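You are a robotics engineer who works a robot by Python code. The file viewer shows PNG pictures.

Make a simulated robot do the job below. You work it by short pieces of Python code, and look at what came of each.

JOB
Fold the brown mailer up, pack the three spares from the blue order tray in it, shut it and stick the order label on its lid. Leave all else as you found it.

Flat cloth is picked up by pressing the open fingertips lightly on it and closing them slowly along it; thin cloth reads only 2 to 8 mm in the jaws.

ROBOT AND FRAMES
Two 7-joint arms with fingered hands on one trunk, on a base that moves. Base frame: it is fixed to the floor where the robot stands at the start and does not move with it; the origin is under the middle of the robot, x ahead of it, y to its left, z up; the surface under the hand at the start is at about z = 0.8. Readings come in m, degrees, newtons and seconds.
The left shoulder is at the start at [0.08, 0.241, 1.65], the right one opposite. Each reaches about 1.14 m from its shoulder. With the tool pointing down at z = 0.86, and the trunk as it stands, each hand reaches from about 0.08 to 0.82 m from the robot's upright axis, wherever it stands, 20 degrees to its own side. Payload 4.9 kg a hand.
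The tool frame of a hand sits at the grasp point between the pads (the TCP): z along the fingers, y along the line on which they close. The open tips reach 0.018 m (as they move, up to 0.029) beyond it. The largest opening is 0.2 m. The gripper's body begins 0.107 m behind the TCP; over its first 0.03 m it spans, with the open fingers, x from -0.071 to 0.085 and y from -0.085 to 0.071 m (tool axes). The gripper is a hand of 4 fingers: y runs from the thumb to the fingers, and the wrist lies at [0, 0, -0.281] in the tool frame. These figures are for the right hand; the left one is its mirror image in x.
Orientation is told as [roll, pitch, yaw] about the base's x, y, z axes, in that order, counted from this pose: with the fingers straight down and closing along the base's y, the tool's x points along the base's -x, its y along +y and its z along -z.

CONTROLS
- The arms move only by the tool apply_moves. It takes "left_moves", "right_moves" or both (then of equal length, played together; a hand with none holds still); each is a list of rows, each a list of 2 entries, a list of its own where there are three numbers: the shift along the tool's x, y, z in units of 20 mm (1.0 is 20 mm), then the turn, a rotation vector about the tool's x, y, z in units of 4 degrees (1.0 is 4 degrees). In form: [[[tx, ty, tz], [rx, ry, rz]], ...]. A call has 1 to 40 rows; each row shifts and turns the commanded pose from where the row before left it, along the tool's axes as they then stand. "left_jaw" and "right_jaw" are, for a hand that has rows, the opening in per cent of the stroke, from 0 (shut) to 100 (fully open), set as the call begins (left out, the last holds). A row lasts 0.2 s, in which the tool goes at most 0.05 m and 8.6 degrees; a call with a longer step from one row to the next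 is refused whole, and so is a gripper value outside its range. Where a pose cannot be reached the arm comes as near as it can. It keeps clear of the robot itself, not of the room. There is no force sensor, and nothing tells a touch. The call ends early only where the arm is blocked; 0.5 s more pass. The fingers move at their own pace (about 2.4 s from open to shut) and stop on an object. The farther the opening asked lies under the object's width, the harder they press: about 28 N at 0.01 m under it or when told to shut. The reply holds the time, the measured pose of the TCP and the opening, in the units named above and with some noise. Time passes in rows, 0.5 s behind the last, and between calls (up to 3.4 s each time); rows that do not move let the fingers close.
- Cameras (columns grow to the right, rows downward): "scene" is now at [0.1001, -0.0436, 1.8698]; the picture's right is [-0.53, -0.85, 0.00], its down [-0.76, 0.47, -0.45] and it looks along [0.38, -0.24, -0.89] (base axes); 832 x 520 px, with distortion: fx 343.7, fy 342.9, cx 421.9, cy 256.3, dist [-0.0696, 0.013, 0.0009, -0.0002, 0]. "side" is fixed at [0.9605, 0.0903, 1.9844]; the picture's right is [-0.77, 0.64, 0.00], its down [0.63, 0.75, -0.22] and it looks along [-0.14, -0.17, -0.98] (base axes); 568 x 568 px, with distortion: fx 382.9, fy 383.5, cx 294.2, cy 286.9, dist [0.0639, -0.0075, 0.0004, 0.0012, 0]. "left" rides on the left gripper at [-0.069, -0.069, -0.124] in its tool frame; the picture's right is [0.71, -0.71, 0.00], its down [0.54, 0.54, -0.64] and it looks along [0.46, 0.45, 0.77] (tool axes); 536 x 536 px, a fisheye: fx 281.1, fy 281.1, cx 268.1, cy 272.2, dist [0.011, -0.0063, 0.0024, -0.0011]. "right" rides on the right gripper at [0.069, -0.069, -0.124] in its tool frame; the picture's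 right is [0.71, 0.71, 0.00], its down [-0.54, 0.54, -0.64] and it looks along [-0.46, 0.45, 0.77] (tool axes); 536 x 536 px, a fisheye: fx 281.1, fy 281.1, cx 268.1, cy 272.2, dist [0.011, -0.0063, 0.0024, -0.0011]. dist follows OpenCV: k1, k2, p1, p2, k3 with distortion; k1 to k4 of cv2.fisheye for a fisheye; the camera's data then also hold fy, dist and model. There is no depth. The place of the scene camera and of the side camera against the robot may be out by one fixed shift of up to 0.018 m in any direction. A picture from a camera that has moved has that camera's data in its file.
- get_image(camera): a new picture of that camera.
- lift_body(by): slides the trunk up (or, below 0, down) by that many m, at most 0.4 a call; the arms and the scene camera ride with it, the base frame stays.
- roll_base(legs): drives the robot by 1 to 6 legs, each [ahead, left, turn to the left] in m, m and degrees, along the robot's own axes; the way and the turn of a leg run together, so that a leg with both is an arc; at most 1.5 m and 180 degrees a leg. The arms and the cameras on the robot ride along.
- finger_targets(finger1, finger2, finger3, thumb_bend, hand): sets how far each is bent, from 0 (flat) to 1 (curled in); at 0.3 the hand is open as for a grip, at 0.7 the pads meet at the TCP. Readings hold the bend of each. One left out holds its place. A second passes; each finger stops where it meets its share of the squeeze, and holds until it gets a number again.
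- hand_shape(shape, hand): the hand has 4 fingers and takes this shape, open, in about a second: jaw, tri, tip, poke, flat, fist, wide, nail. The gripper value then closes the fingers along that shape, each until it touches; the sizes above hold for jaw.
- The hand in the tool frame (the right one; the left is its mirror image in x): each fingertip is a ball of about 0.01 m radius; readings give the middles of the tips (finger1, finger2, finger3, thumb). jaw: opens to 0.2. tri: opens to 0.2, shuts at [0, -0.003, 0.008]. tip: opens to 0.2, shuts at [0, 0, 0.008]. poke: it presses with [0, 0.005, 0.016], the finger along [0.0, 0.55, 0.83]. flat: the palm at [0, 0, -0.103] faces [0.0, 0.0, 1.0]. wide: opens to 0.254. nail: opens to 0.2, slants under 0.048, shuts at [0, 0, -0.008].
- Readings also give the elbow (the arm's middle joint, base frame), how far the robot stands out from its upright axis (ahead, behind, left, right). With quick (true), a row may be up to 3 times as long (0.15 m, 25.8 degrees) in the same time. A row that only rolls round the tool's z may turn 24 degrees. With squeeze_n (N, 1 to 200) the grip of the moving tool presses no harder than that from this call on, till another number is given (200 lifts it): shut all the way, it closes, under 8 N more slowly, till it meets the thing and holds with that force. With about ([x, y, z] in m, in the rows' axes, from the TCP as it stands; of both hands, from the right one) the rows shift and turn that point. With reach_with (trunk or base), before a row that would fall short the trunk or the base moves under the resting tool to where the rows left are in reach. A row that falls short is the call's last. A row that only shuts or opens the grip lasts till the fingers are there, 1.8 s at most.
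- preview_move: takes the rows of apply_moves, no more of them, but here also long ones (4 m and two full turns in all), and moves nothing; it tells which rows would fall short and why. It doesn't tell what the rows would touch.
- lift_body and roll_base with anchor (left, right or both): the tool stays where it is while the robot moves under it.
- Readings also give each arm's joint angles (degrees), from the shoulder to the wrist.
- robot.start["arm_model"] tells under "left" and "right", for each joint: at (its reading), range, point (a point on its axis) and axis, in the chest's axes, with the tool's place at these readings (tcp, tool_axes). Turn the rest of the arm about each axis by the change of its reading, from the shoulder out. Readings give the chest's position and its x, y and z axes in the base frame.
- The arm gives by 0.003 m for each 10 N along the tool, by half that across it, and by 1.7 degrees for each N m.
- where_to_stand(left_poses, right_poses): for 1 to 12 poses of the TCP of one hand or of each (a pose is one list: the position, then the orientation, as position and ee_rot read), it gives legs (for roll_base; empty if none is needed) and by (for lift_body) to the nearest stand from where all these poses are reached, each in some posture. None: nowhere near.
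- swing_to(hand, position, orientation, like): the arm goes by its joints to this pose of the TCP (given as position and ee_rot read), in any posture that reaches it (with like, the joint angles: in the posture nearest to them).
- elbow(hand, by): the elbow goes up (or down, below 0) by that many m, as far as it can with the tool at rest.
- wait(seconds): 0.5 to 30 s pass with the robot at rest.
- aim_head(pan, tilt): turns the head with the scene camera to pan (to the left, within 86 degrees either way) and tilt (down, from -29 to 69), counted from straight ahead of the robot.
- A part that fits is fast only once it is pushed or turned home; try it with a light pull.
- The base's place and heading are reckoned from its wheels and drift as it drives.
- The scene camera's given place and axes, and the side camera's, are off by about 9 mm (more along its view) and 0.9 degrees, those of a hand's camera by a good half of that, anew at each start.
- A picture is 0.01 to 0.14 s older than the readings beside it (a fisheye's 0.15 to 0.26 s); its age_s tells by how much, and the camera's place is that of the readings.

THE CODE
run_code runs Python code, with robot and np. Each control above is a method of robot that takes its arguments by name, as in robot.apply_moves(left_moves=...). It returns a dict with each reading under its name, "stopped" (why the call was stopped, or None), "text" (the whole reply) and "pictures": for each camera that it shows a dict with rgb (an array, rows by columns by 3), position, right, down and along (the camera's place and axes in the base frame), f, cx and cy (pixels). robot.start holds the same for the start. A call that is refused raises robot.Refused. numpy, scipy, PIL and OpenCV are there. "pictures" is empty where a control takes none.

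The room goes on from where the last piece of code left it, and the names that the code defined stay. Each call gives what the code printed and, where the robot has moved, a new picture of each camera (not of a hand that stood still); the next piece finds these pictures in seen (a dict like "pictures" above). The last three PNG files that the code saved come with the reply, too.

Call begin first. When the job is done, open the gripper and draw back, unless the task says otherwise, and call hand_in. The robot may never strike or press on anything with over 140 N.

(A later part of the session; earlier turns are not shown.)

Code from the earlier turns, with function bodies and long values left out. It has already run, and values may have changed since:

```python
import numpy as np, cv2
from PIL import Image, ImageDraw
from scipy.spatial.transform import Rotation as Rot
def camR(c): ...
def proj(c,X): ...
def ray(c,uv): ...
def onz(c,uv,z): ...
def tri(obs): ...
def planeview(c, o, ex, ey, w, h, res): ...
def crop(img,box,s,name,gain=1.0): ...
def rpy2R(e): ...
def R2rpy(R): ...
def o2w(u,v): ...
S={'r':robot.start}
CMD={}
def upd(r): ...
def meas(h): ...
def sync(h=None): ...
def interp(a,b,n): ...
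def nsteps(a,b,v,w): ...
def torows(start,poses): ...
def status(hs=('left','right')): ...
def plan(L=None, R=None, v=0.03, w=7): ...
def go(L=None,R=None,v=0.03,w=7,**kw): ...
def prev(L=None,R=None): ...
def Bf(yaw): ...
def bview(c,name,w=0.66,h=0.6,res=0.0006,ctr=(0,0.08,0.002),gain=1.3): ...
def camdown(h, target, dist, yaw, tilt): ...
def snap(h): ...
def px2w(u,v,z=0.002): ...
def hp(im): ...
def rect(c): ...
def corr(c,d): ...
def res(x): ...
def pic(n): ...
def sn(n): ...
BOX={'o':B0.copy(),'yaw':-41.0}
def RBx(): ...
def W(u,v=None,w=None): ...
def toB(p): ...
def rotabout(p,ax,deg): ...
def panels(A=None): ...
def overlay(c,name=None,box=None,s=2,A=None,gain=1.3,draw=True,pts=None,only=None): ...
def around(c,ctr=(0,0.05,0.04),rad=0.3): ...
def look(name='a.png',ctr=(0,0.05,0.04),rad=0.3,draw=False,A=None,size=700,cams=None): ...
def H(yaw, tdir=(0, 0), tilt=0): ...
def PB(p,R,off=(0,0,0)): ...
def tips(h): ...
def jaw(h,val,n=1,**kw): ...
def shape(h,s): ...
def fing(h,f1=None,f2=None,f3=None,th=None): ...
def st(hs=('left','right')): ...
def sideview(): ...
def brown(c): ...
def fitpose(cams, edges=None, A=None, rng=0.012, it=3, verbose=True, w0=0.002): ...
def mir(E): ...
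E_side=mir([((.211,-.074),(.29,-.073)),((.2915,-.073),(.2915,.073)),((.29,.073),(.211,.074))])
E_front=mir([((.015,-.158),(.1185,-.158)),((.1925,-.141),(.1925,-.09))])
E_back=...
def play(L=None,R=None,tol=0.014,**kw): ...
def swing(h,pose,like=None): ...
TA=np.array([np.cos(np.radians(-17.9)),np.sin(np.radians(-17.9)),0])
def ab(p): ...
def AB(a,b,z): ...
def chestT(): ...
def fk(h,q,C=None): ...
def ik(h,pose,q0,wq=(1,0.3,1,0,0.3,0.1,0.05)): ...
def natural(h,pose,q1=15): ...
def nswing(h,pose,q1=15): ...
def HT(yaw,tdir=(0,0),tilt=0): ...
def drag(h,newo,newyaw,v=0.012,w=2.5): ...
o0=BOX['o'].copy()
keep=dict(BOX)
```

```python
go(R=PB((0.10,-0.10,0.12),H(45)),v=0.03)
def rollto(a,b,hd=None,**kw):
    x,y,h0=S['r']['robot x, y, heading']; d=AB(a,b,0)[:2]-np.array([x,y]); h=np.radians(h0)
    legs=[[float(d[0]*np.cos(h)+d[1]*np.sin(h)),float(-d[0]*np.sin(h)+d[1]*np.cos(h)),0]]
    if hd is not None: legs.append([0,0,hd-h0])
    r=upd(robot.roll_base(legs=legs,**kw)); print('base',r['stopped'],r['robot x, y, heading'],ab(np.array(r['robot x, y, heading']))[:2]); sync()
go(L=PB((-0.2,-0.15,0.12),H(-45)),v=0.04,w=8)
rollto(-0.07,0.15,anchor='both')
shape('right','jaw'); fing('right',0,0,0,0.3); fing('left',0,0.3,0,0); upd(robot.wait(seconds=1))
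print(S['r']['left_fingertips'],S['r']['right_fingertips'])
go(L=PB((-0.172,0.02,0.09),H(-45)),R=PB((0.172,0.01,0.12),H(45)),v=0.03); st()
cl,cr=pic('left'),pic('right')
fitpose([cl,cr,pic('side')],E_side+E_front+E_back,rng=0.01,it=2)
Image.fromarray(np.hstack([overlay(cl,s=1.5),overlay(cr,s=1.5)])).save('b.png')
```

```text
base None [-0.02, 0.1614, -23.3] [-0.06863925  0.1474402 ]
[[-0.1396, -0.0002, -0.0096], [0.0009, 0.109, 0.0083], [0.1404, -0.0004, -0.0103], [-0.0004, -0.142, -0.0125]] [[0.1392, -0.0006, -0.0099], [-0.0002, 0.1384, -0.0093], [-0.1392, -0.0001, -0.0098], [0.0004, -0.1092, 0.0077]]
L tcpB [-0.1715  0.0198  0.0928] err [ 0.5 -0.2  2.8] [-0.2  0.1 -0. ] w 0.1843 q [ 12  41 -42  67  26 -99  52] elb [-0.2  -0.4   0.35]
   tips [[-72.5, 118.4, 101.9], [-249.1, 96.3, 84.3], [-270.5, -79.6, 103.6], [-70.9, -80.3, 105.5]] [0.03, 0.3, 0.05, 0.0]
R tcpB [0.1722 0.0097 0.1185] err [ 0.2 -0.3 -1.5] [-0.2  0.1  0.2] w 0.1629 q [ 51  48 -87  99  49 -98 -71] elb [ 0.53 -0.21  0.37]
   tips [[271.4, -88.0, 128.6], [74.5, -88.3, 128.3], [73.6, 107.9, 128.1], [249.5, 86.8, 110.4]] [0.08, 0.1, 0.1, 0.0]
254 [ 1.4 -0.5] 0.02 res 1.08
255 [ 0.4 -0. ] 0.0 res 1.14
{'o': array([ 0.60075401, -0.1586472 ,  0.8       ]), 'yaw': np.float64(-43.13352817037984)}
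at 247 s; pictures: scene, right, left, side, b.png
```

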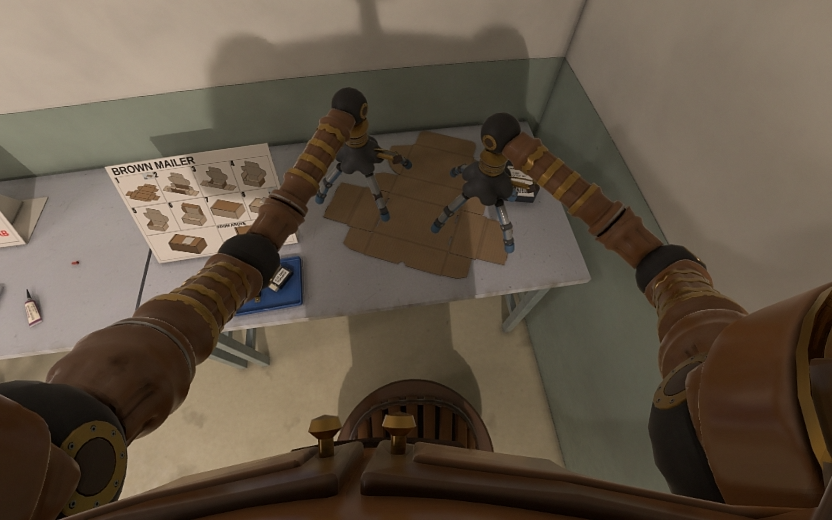

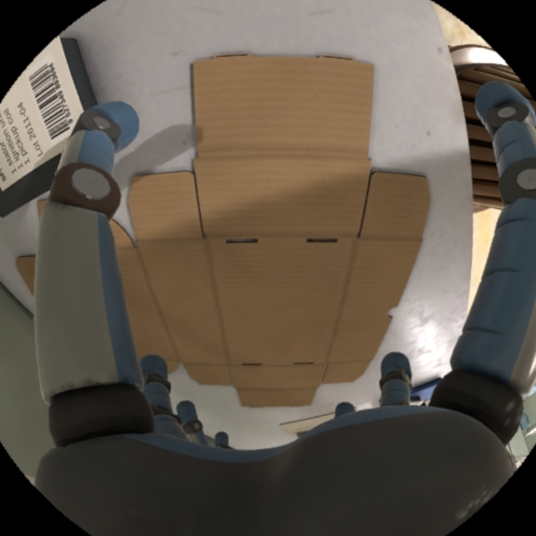

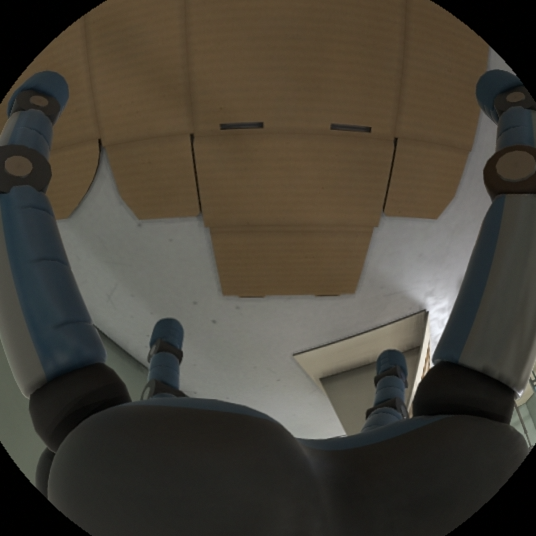

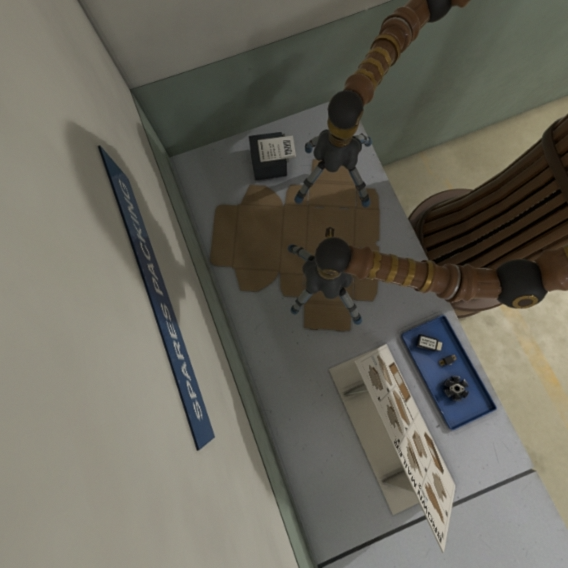

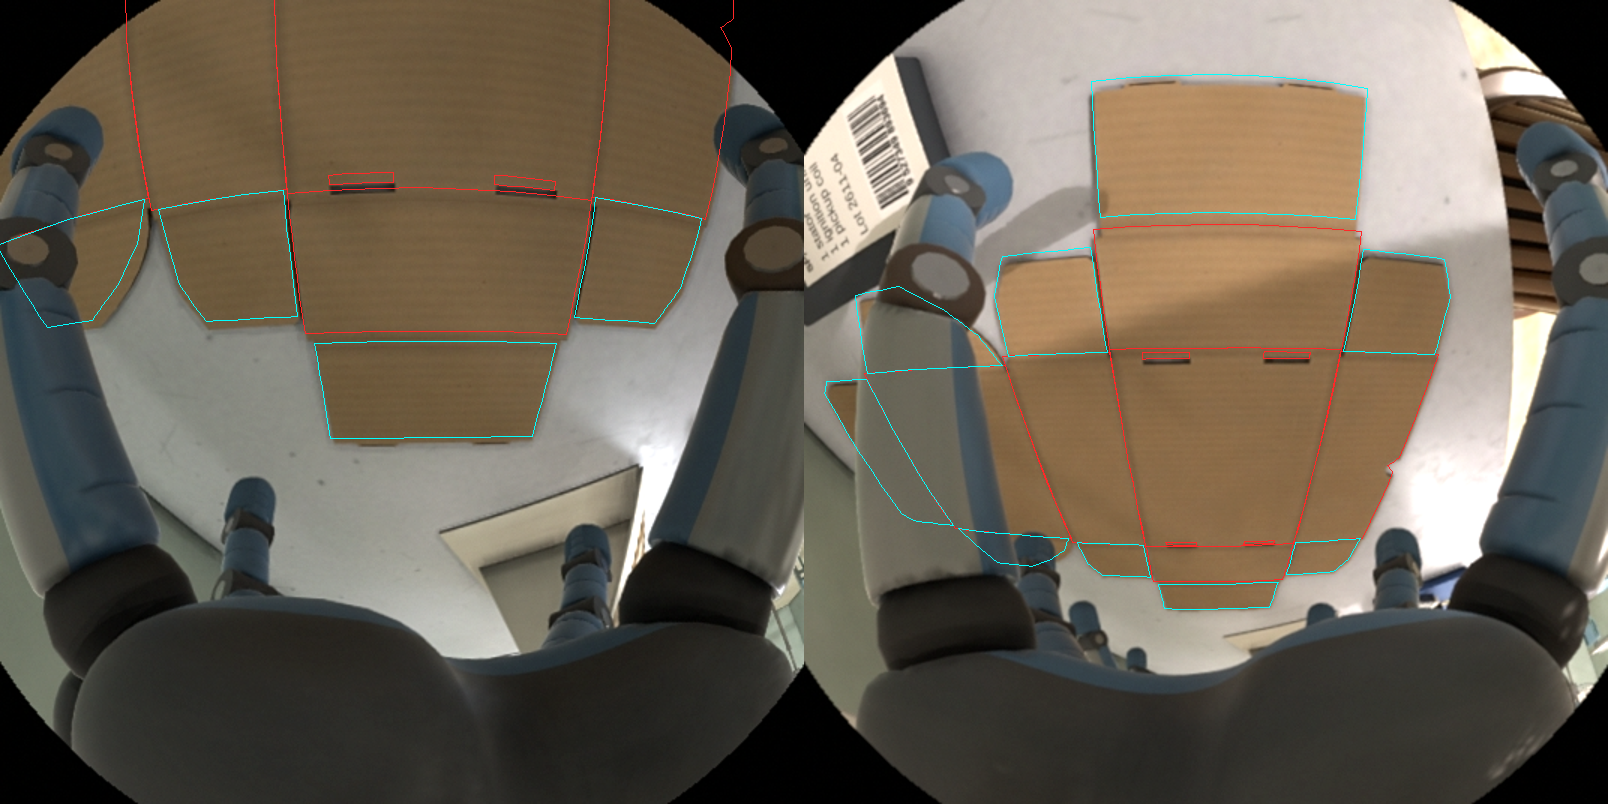

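```python
fitpose([cl,cr],E_side+E_front+E_back,rng=0.01,it=2)
cd=pic('side')
for px in [(297,157),(294,136),(261,161),(258,139)]: print(np.round(toB(onz(cd,px,0.895)),3))
print('stand',np.round(toB(onz(cd,(287,175),0.8)),3))
FL=np.array([0,0.109,0.0083]); FR=np.array([0,-0.109,0.008])
assert toB(onz(cd,(297,157),0.895))[1]>0.11
go(L=PB((-0.225,0.093,0.03),H(-45),FL),R=PB((0.225,0.093,0.03),H(45),FR),v=0.02)
for z in [0.014,0.011,0.009,0.007]:
    go(L=PB((-0.225,0.093,z),H(-45),FL),R=PB((0.225,0.093,z),H(45),FR),v=0.005); print(z,np.round(tips('left')[1],4),np.round(tips('right')[3],4))
def drag2(newo,newyaw,v=0.012,w=2.0):
    o0,y0=BOX['o'].copy(),BOX['yaw']; n=int(max(np.linalg.norm(newo-o0)/v,abs(newyaw-y0)/w))+1; pa={'left':[],'right':[]}
    for i in range(1,n+1):
        Q=Rot.from_euler('z',(newyaw-y0)*i/n,degrees=True).as_matrix()
        for h in pa: pa[h].append((o0+(newo-o0)*i/n+Q@(CMD[h][0]-o0),Q@CMD[h][1]))
    play(pa['left'],pa['right']); BOX['o']=np.array(newo,float); BOX['yaw']=newyaw
go(L=PB((-0.225,0.080,0.008),H(-45),FL),R=PB((0.225,0.080,0.008),H(45),FR),v=0.005)
drag2(W(0,-0.04,0),BOX['yaw']+3,v=0.008); st()
cl,cr=pic('left'),pic('right')
Image.fromarray(np.hstack([overlay(cl,s=1.5),overlay(cr,s=1.5)])).save('b.png')
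```

```text
153 [-3.4 -0.3] 0.15 res 0.91
144 [-0.2  0. ] 0.0 res 0.76
{'o': array([ 0.6029279 , -0.15585077,  0.8       ]), 'yaw': np.float64(-42.979568803566494)}
[0.24  0.121 0.095]
[0.312 0.134 0.095]
[0.22  0.233 0.095]
[0.296 0.248 0.095]
stand [0.229 0.154 0.   ]
0.014 [-0.225   0.0935  0.016 ] [0.2257 0.0919 0.0146]
0.011 [-0.2267  0.0935  0.0112] [0.2239 0.0899 0.0113]
0.009 [-0.2243  0.0918  0.0095] [0.2241 0.0927 0.0095]
0.007 [-0.2263  0.0942  0.0071] [0.2317 0.0989 0.0126]
L tcpB [-0.147   0.0039  0.0176] err [0.9 0.9 1.3] [ 0.4 -0.1  0.1] w 0.1843 q [ 16  30 -44  75  20 -96  55] elb [-0.2  -0.41  0.29]
   tips [[-48.3, 102.5, 27.9], [-225.3, 84.1, 10.1], [-245.9, -95.9, 27.2], [-46.2, -96.2, 29.6]] [0.03, 0.29, 0.05, 0.0]
R tcpB [0.1472 0.0012 0.0158] err [-0.8 -1.8 -0.2] [-0.2  0.1 -0.3] w 0.17 q [ 50  42 -94  93  42 -89 -73] elb [ 0.5  -0.23  0.34]
   tips [[245.5, -97.4, 25.9], [48.6, -96.0, 25.6], [49.4, 100.2, 25.4], [233.6, 86.0, 14.4]] [0.08, 0.1, 0.1, 0.0]
at 255 s; pictures: scene, right, left, side, b.png
```

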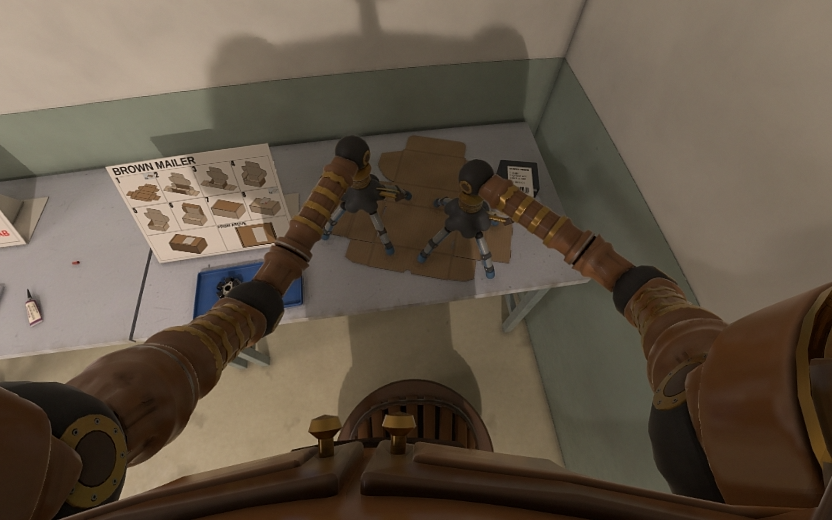

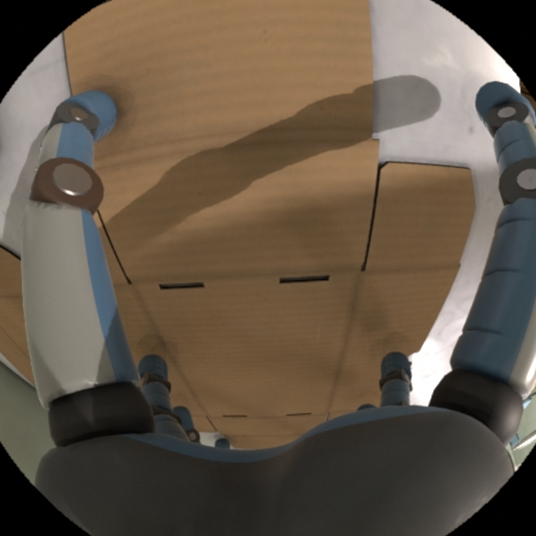

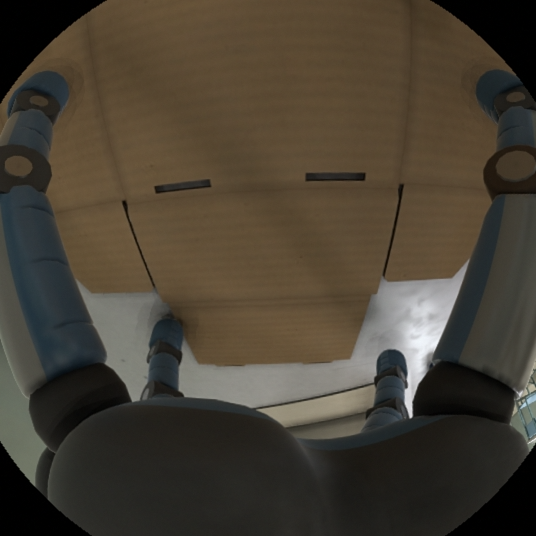

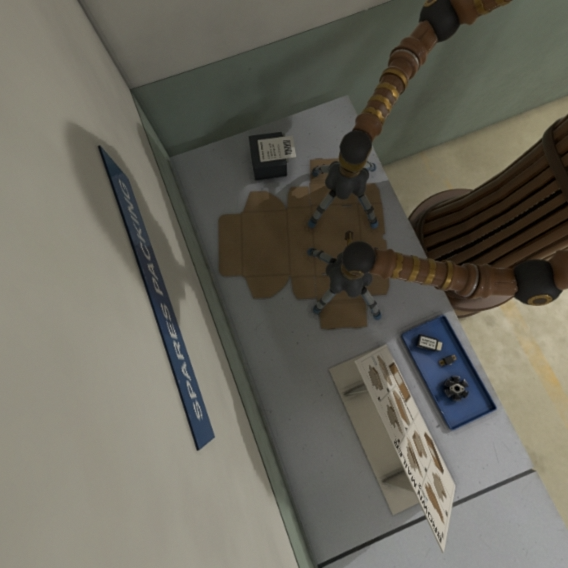

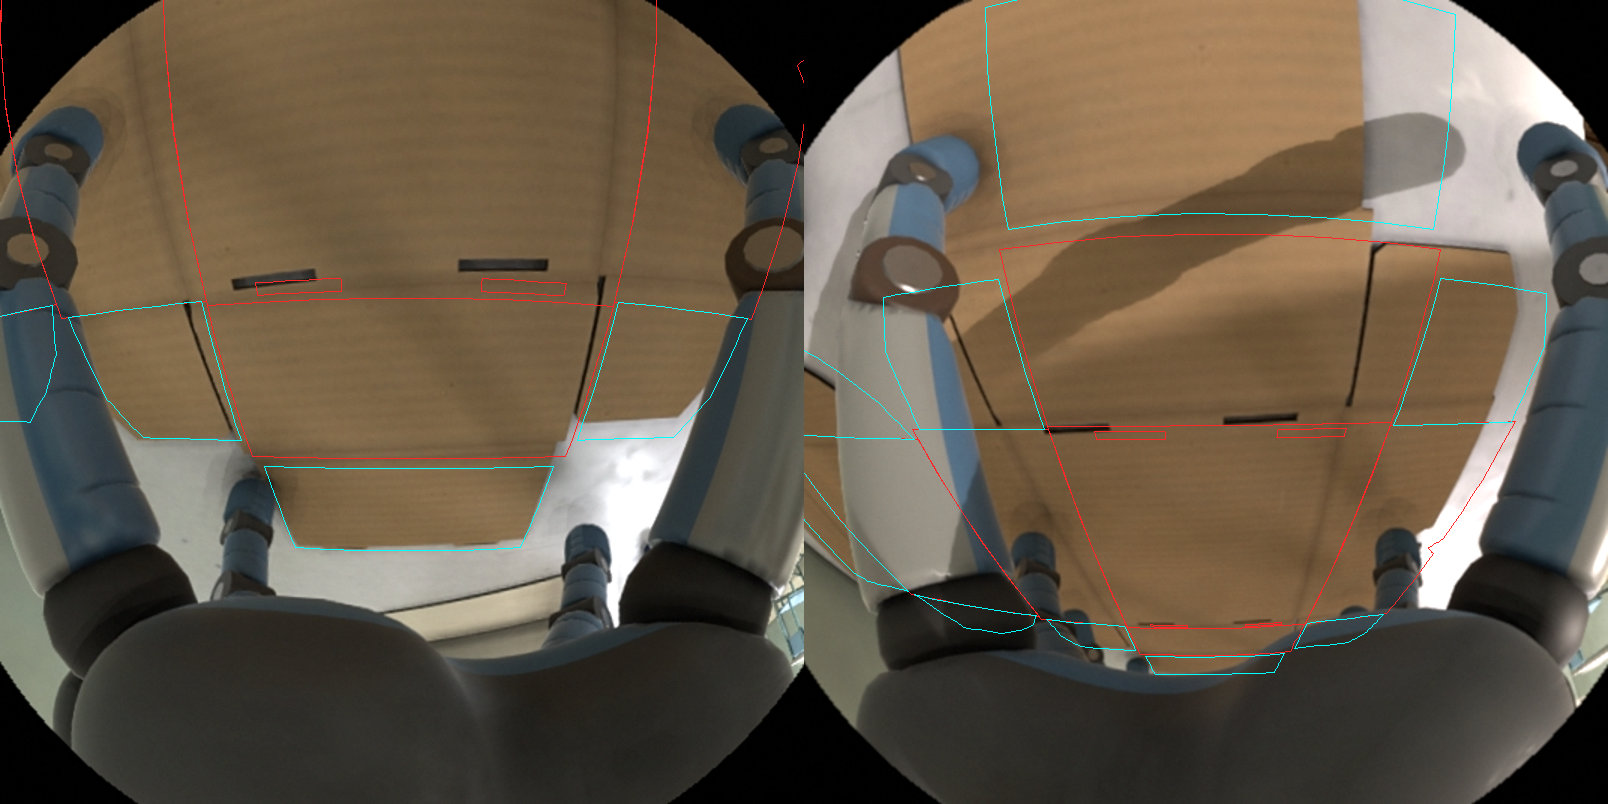

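```python
go(R=(CMD['right'][0]+np.array([0,0,0.04])-0.03*RBx()[:,1],CMD['right'][1]),v=0.02)
go(R=PB((0.12,-0.06,0.12),H(0)),v=0.03)
fing('right',0,0,0.3,0)
go(R=PB((0.15,-0.03,0.12),H(-45)),v=0.03)
BOX['o']=W(0.005,0.015,0); BOX['yaw']+=3
fitpose([pic('side')],E_side+E_front+E_back,rng=0.02,it=3)
cl,cr=pic('left'),pic('right')
fitpose([cl,cr],E_side+E_front+E_back,rng=0.01,it=2); st()
Image.fromarray(np.hstack([overlay(cl,s=1.3),overlay(cr,s=1.3)])).save('b.png')
```

```text
123 [7.5 0.5] 0.93 res 1.09
121 [0.3 0.1] 0.01 res 0.92
121 [0. 0.] -0.0 res 0.93
{'o': array([ 0.57774625, -0.14865162,  0.8       ]), 'yaw': np.float64(-36.04752088263932)}
127 [-2.  -1.2] -0.48 res 1.99
127 [ 0.  -0.5] 0.01 res 1.95
{'o': array([ 0.57758042, -0.14610194,  0.8       ]), 'yaw': np.float64(-36.50843538082927)}
L tcpB [-0.1573  0.0003  0.0177] err [2.  2.  1.4] [ 0.1 -0.1  0.2] w 0.1843 q [ 17  30 -46  75  21 -96  56] elb [-0.24 -0.41  0.3 ]
   tips [[-52.9, 93.0, 27.8], [-230.8, 82.6, 10.3], [-261.8, -93.4, 27.5], [-62.5, -105.4, 30.2]] [0.03, 0.3, 0.05, 0.0]
R tcpB [ 0.1346 -0.053   0.1179] err [-1.6 -0.4 -2.1] [-0.3  0.2 -0.3] w 0.1834 q [  53   41  -88  108   42 -104   20] elb [ 0.48 -0.28  0.33]
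   tips [[30.3, -145.1, 128.5], [43.6, 51.3, 127.0], [217.1, 18.7, 109.1], [227.1, -158.7, 131.1]] [0.08, 0.1, 0.3, 0.0]
at 261 s; pictures: scene, right, side, b.png
```

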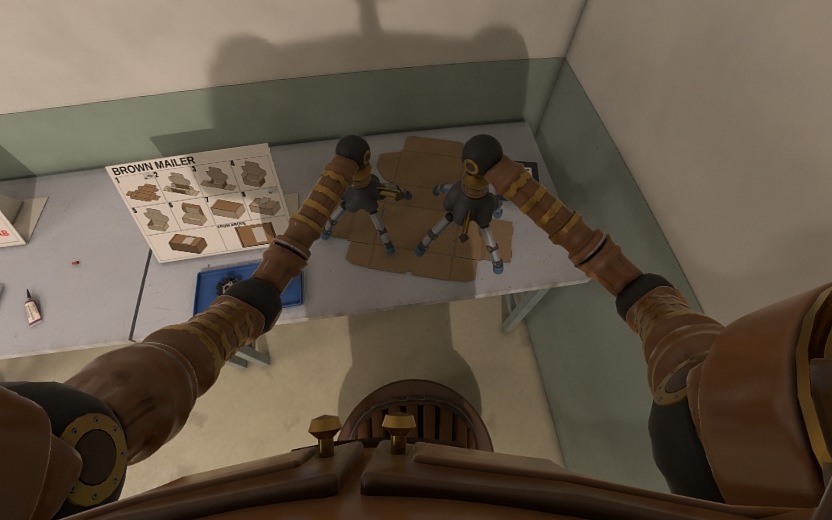

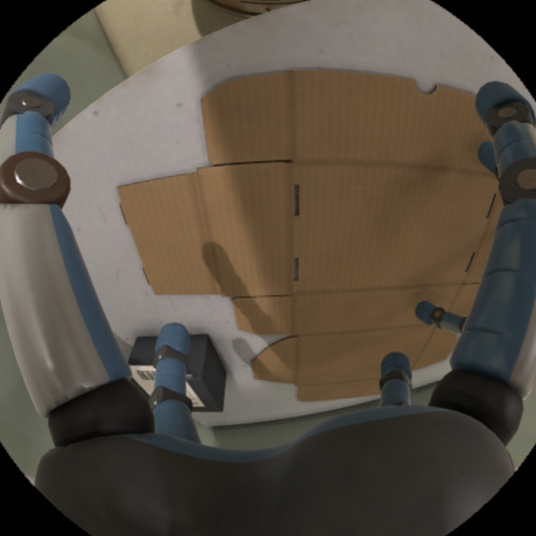

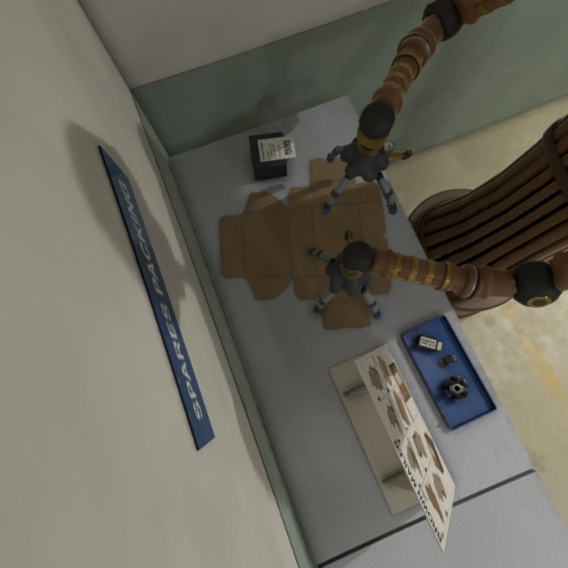

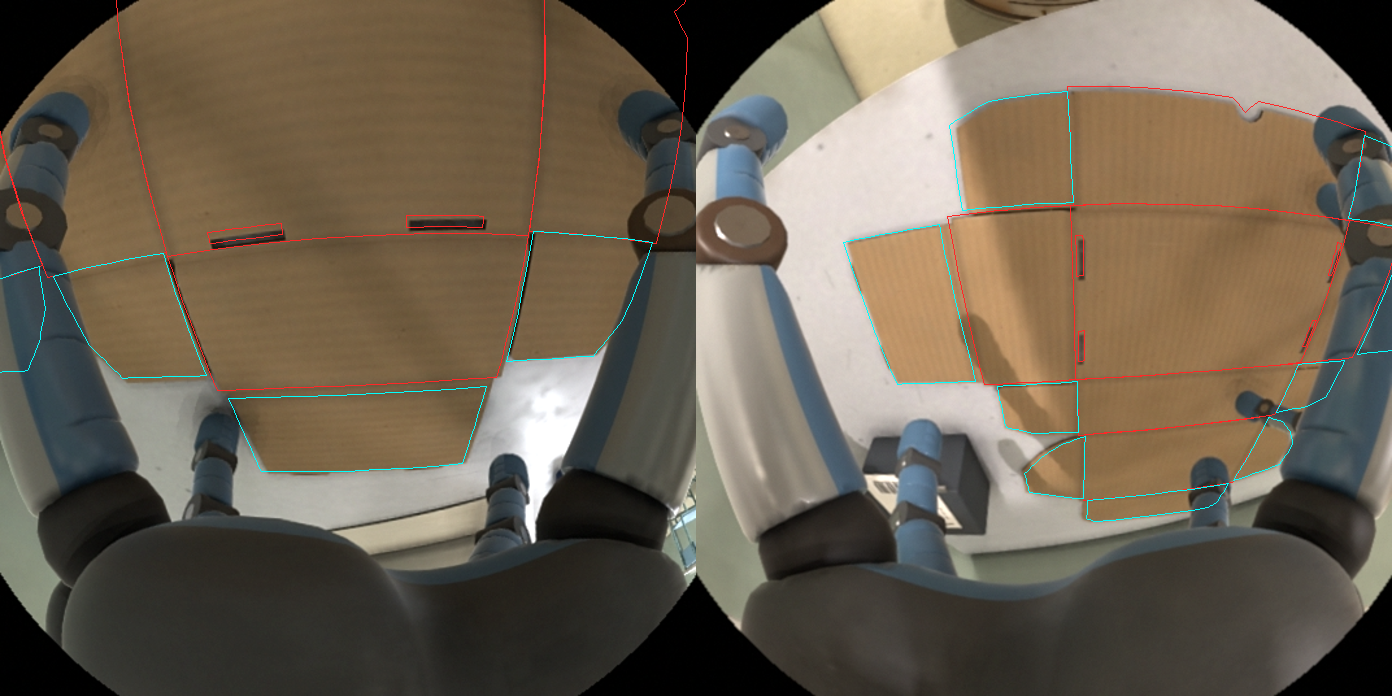

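```python
print(np.round(toB(onz(pic('side'),(297,157),0.895)),3))
FR=np.array([-0.109,0,0.0083])
go(R=[PB((0.20,0.05,0.06),H(-45),FR),PB((0.22,0.092,0.03),H(-45),FR)],v=0.02)
for z in [0.013,0.0095]:
    go(R=PB((0.22,0.092,z),H(-45),FR),v=0.005); print(z,np.round(tips('right')[2],4))
go(L=PB((-0.228,0.081,0.0085),H(-45),FL),R=PB((0.22,0.081,0.009),H(-45),FR),v=0.005)
drag2(W(0,-0.06,0),BOX['yaw']+6,v=0.008); st()
keep=dict(BOX); fitpose([pic('side')],E_side+E_front+E_back,rng=0.02,it=3); print(keep, ab(BOX['o']))
```

```text
[0.245 0.12  0.095]
0.013 [0.2215 0.09   0.0123]
0.0095 [0.2205 0.0894 0.0097]
L tcpB [-0.1499  0.0046  0.0184] err [1.  0.7 1.6] [ 0.2  0.4 -0.1] w 0.1843 q [  21   19  -45   88   14 -102   62] elb [-0.26 -0.4   0.25]
   tips [[-50.8, 103.0, 27.8], [-228.0, 85.1, 11.6], [-249.0, -94.9, 28.9], [-49.3, -95.7, 29.9]] [0.03, 0.28, 0.05, 0.0]
R tcpB [0.1439 0.0022 0.0178] err [ 1.  -1.7  0.5] [ 0.4 -0.6 -0.1] w 0.1834 q [ 54  39 -95  97  38 -92   7] elb [ 0.45 -0.29  0.32]
   tips [[45.6, -96.6, 26.0], [46.2, 100.3, 26.9], [220.9, 78.2, 10.6], [242.9, -97.5, 31.0]] [0.08, 0.1, 0.31, 0.0]
108 [-3.4  7.4] -1.99 res 1.49
113 [0.3 0.8] -0.17 res 1.25
113 [-0.  0.] -0.01 res 1.16
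{'o': array([ 0.53797889, -0.11188437,  0.8       ]), 'yaw': np.float64(-32.684102284745215)}
{'o': array([ 0.52935427, -0.11040547,  0.8       ]), 'yaw': np.float64(-30.50843538082927)} [0.5463261  0.05888283 0.8       ]
at 267 s; pictures: scene, right, left, side
```

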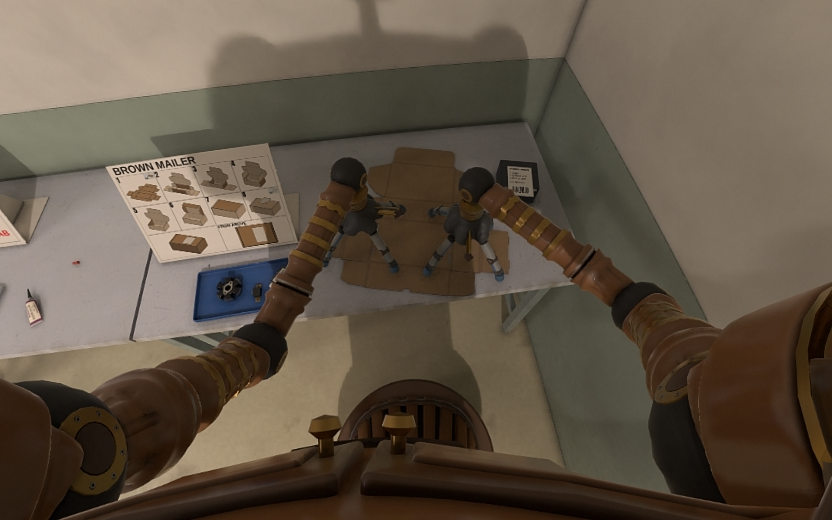

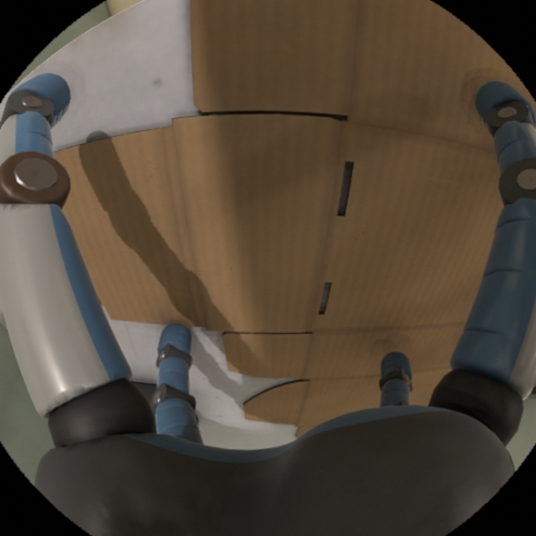

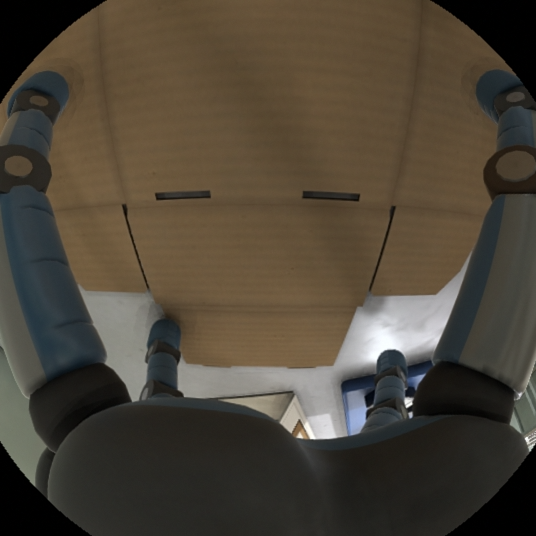

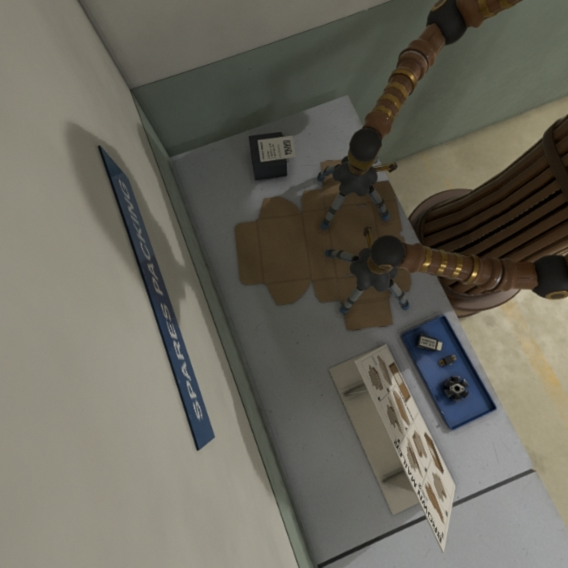

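```python
st()
c0=dict(CMD); rollto(-0.17,0.15,anchor='both'); st()
go(L=PB((-0.232,0.080,0.008),H(-45),FL),R=PB((0.225,0.080,0.009),H(-45),FR),v=0.005)
drag2(AB(0.47,0.055,0.8),-19,v=0.008); st()
keep=dict(BOX); fitpose([pic('side')],E_side+E_front+E_back,rng=0.02,it=3); print(keep, ab(BOX['o']))
```

```text
L tcpB [-0.1465 -0.0092  0.0184] err [1.  0.7 1.6] [ 0.2  0.4 -0.1] w 0.1843 q [  21   19  -45   88   14 -102   62] elb [-0.25 -0.42  0.25]
   tips [[-51.3, 92.9, 27.8], [-227.7, 68.3, 11.6], [-241.8, -112.3, 28.9], [-42.2, -105.6, 29.9]] [0.03, 0.28, 0.05, 0.0]
R tcpB [ 0.1471 -0.0004  0.0178] err [ 1.  -1.7  0.5] [ 0.4 -0.5 -0.1] w 0.1834 q [ 54  39 -95  97  38 -92   7] elb [ 0.46 -0.28  0.32]
   tips [[52.7, -102.8, 26.0], [45.8, 93.9, 26.9], [221.2, 78.5, 10.6], [249.8, -96.2, 31.0]] [0.08, 0.1, 0.31, 0.0]
base None [-0.1174, 0.194, -23.2] [-0.17134437  0.14852565]
L tcpB [-0.1468 -0.0085  0.0181] err [0. 0. 0.] [0. 0. 0.] w 0.1843 q [ 14  33 -42  68  22 -94  62] elb [-0.24 -0.42  0.31]
   tips [[-51.5, 93.4, 27.9], [-227.6, 66.2, 9.8], [-242.3, -111.4, 28.2], [-42.8, -105.1, 30.8]] [0.03, 0.3, 0.05, 0.0]
R tcpB [ 0.1458 -0.0003  0.0158] err [0. 0. 0.] [0. 0. 0.] w 0.1834 q [ 38  45 -83  78  44 -86   2] elb [ 0.43 -0.3   0.35]
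   tips [[51.3, -102.4, 25.9], [44.8, 94.3, 24.6], [217.4, 88.1, 10.5], [248.5, -96.1, 29.3]] [0.08, 0.1, 0.28, 0.0]
L tcpB [-0.1544  0.0055  0.0187] err [0.5 2.5 2.4] [ 0.6  0.1 -0.1] w 0.1843 q [  19   18  -41   88   12 -102   72] elb [-0.33 -0.37  0.25]
   tips [[-55.4, 103.8, 29.3], [-232.6, 82.0, 10.2], [-253.6, -94.0, 28.0], [-53.9, -95.0, 30.0]] [0.03, 0.3, 0.05, 0.0]
R tcpB [0.1484 0.0027 0.0172] err [ 0.5 -0.2 -0.1] [ 0.5 -0.2  0.3] w 0.1834 q [ 46  44 -89  86  43 -88  -8] elb [ 0.37 -0.35  0.35]
   tips [[50.9, -96.7, 25.9], [50.1, 100.1, 27.0], [224.5, 79.1, 9.9], [248.1, -96.3, 29.7]] [0.08, 0.1, 0.31, 0.0]
23 [-8.1  0.4] -1.88 res 4.15
21 [-2.2 15.7] -3.26 res 1.95
66 [-0.5 13.5] -2.35 res 1.23
{'o': array([ 0.49516758, -0.09321178,  0.8       ]), 'yaw': np.float64(-26.488044470737933)}
{'o': array([ 0.46415398, -0.09211992,  0.8       ]), 'yaw': -19} [0.49984796 0.06349322 0.8       ]
at 274 s; pictures: scene, right, left, side
```

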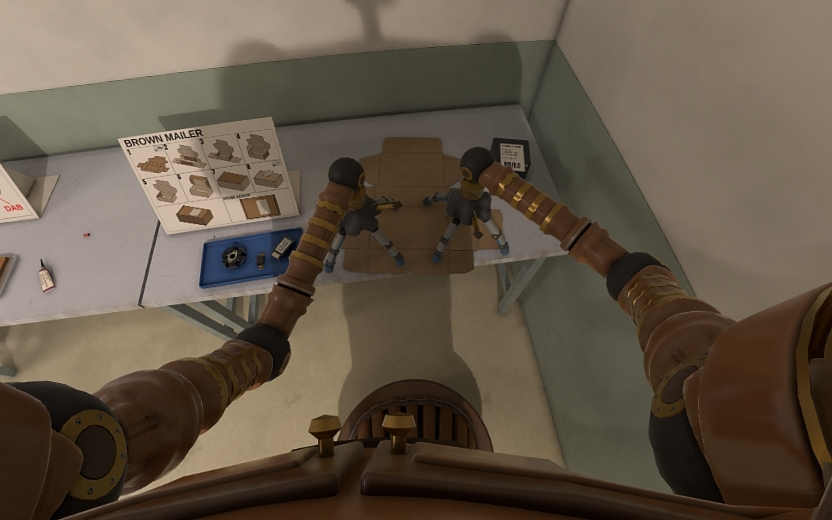

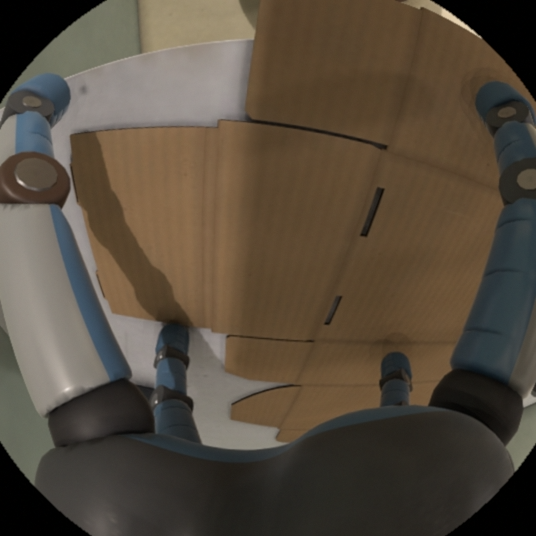

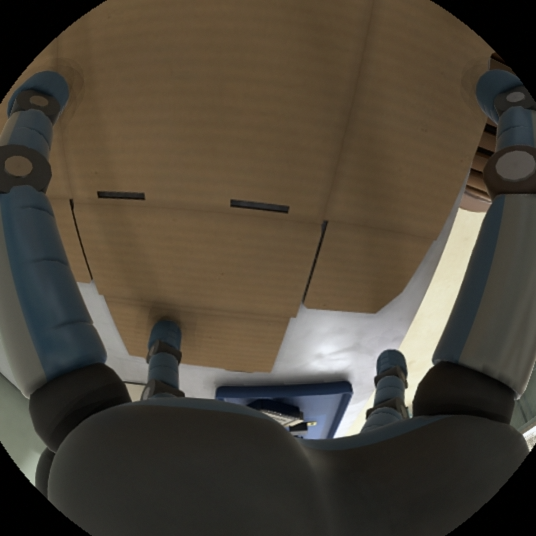

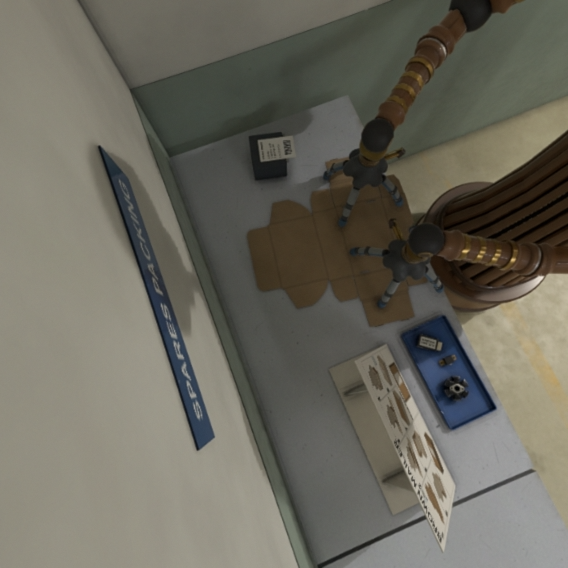

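```python
go(L=(CMD['left'][0]+[0,0,0.06],CMD['left'][1]),R=(CMD['right'][0]+[0,0,0.0],CMD['right'][1]),v=0.02)
fitpose([pic('side')],E_side+E_front+E_back,rng=0.015,it=3)
cl,cr=pic('left'),pic('right')
fitpose([cl,cr],E_side+E_front+E_back,rng=0.008,it=2); print(ab(BOX['o']))
go(L=[PB((-0.24,0.095,0.05),H(-45),FL),PB((-0.24,0.095,0.02),H(-45),FL)],v=0.02)
for z in [0.011,0.009,0.007,0.005,0.003]:
    go(L=PB((-0.24,0.095,z),H(-45),FL),v=0.005); print(z,np.round(tips('left')[1],4),S['r']['left_fingertips'][1],np.round(toB(meas('left')[0])[2]-toB(CMD['left'][0])[2],4))
st()
```

```text
103 [-0.1  1.7] -0.64 res 0.79
102 [ 0.  -0.1] -0.04 res 0.67
103 [0. 0.] -0.0 res 0.7
{'o': array([ 0.49665053, -0.09383818,  0.8       ]), 'yaw': np.float64(-27.171583083022842)}
69 [-0.9 -1.4] 0.48 res 0.84
79 [-0.3 -0.3] 0.08 res 1.16
{'o': array([ 0.49568041, -0.09190724,  0.8       ]), 'yaw': np.float64(-26.61124255028127)}
[0.499935   0.06489224 0.8       ]
0.011 [-0.2426  0.0955  0.0118] [0.0008, 0.1108, 0.0084] 0.0009
0.009 [-0.2414  0.097   0.0094] [0.0008, 0.1108, 0.0084] 0.0005
0.007 [-0.2406  0.0951  0.0098] [0.0003, 0.1089, 0.0078] 0.0015
0.005 [-0.2412  0.0963  0.0079] [0.0006, 0.1106, 0.0084] 0.0018
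0.003 [-0.2417  0.0982  0.0065] [-0.0001, 0.1108, 0.008] 0.0013
L tcpB [-0.163   0.02    0.0126] err [-0.1  2.1  1.3] [0.6 0.8 0.2] w 0.1842 q [ 18  27 -42  77  17 -96  65] elb [-0.29 -0.38  0.28]
   tips [[-64.4, 118.8, 22.0], [-241.7, 98.2, 6.5], [-261.5, -80.0, 23.1], [-61.8, -79.9, 22.6]] [0.03, 0.3, 0.05, 0.0]
R tcpB [ 0.1605 -0.0059  0.0168] err [-0.  -0.3 -0.5] [0.3 0.  0.2] w 0.1834 q [ 46  44 -89  86  43 -88  -8] elb [ 0.43 -0.32  0.35]
   tips [[76.9, -117.2, 26.2], [50.4, 77.9, 26.6], [226.7, 81.5, 9.3], [272.4, -91.0, 29.3]] [0.08, 0.1, 0.3, 0.0]
at 281 s; pictures: scene, left, side
```

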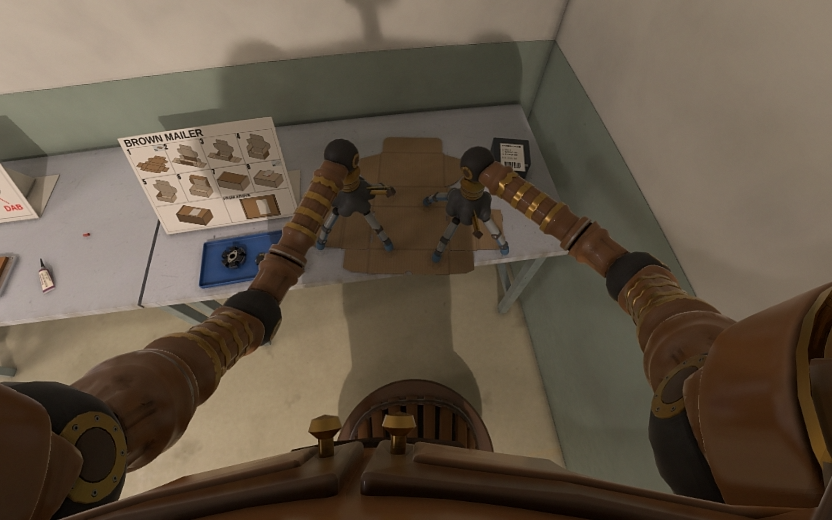

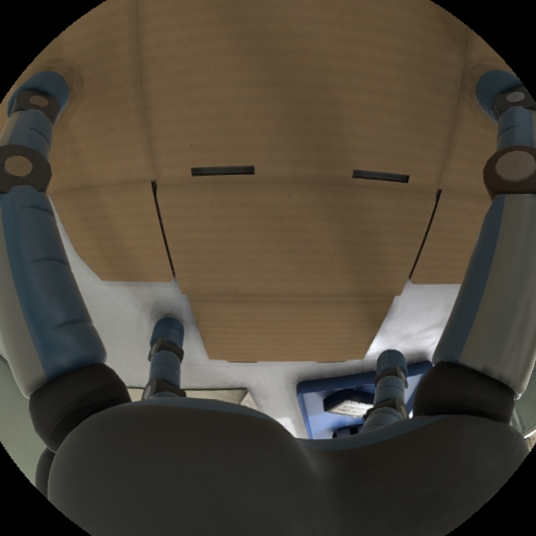

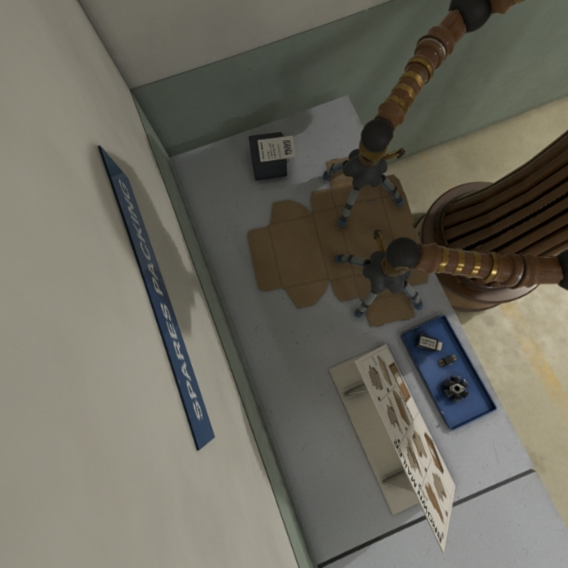

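```python
go(L=PB((-0.24,0.080,0.005),H(-45),FL),R=PB((0.227,0.080,0.008),H(-45),FR),v=0.005)
drag2(AB(0.455,0.06,0.8),-18.5,v=0.006,w=1.2)
keep=dict(BOX); fitpose([pic('side')],E_side+E_back,rng=0.02,it=3); print(keep, ab(BOX['o'])); st()
```

```text
94 [0.7 2. ] -1.17 res 1.11
97 [-0.2  0.3] -0.11 res 0.99
97 [-0.  0.] -0.01 res 0.98
{'o': array([ 0.453403  , -0.08396438,  0.8       ]), 'yaw': np.float64(-19.791621640297343)}
{'o': array([ 0.45141685, -0.0827516 ,  0.8       ]), 'yaw': -18.5} [0.45726277 0.05945638 0.8       ]
L tcpB [-0.1644 -0.0022  0.0157] err [-1.   0.8  2.4] [ 0.6  0.4 -0.1] w 0.1842 q [  22   15  -42   92   10 -102   70] elb [-0.33 -0.39  0.24]
   tips [[-67.6, 98.3, 25.8], [-234.5, 81.0, 9.0], [-261.3, -103.9, 25.5], [-61.6, -100.3, 26.5]] [0.03, 0.31, 0.05, 0.0]
R tcpB [0.1494 0.0046 0.0151] err [ 0.1  0.5 -1.2] [-0.1 -0.1 -0.1] w 0.1834 q [ 47  43 -91  88  43 -88  -7] elb [ 0.38 -0.34  0.34]
   tips [[53.5, -96.3, 25.0], [49.7, 100.5, 24.2], [226.3, 86.3, 9.7], [250.7, -92.8, 28.3]] [0.08, 0.1, 0.29, 0.0]
at 285 s; pictures: scene, right, left, side
```

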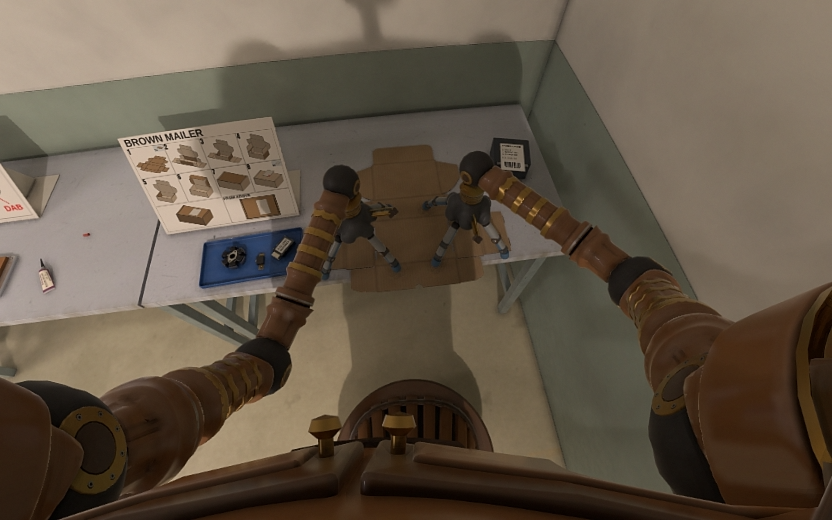

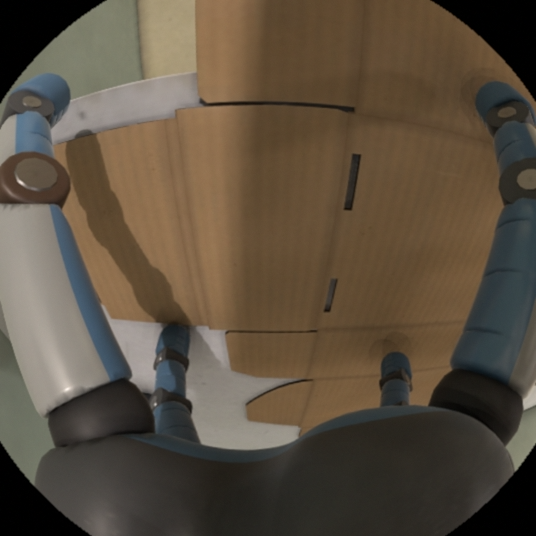

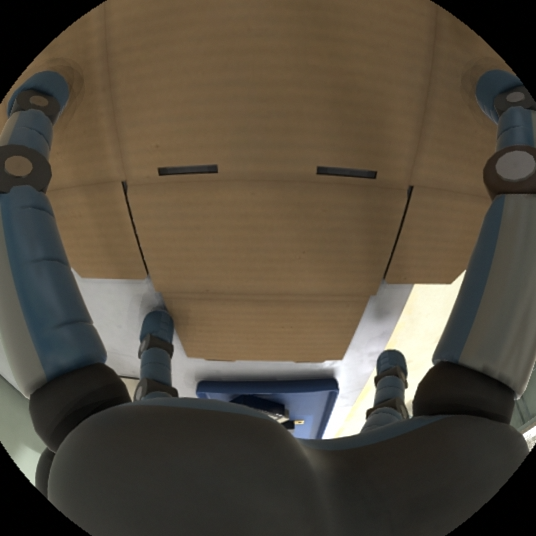

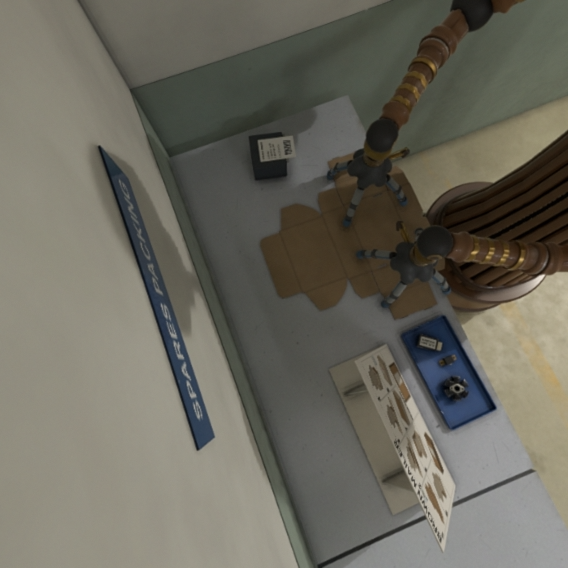

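```python
drag2(AB(0.385,0.055,0.8),-17.5,v=0.006,w=1.2); st()
go(L=(CMD['left'][0]+[0,0,0.10]+0.01*TA,CMD['left'][1]),R=(CMD['right'][0]+[0,0,0.10]+0.01*TA,CMD['right'][1]),v=0.02)
fitpose([pic('side')],E_side+E_back,rng=0.02,it=3); cl,cr=pic('left'),pic('right')
fitpose([cl,cr],E_side+E_back,rng=0.008,it=2); print(ab(BOX['o']))
Image.fromarray(np.hstack([overlay(cl,s=1.3),overlay(cr,s=1.3)])).save('b.png')
```

```text
L tcpB [-0.1632 -0.0021  0.0157] err [0.2 0.9 2.4] [ 0.4  0.4 -0.1] w 0.1842 q [  24    4  -41  103    2 -106   70] elb [-0.32 -0.38  0.22]
   tips [[-66.4, 98.4, 25.3], [-233.3, 81.0, 8.7], [-260.0, -103.8, 26.0], [-60.3, -100.2, 26.7]] [0.03, 0.31, 0.05, 0.0]
R tcpB [0.1508 0.004  0.0178] err [ 1.4 -0.1  1.5] [ 0.4 -0.6  0. ] w 0.1834 q [  58   41 -100  100   39  -91   -7] elb [ 0.39 -0.34  0.33]
   tips [[55.0, -97.2, 26.0], [50.8, 99.7, 26.9], [226.1, 85.4, 11.0], [252.2, -93.3, 31.0]] [0.08, 0.1, 0.29, 0.0]
85 [-2.4  3.9] 1.32 res 1.09
89 [-0.   0.2] 0.04 res 1.23
89 [-0.  0.] -0.0 res 1.25
{'o': array([ 0.38790924, -0.06489954,  0.8       ]), 'yaw': np.float64(-16.13761823550897)}
97 [-2.3 -1. ] 0.21 res 1.02
98 [-0.  -0.4] 0.05 res 1.14
{'o': array([ 0.38725414, -0.06223993,  0.8       ]), 'yaw': np.float64(-15.875749176240896)}
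[0.38763873 0.05979795 0.8       ]
at 290 s; pictures: scene, right, left, side, b.png
```

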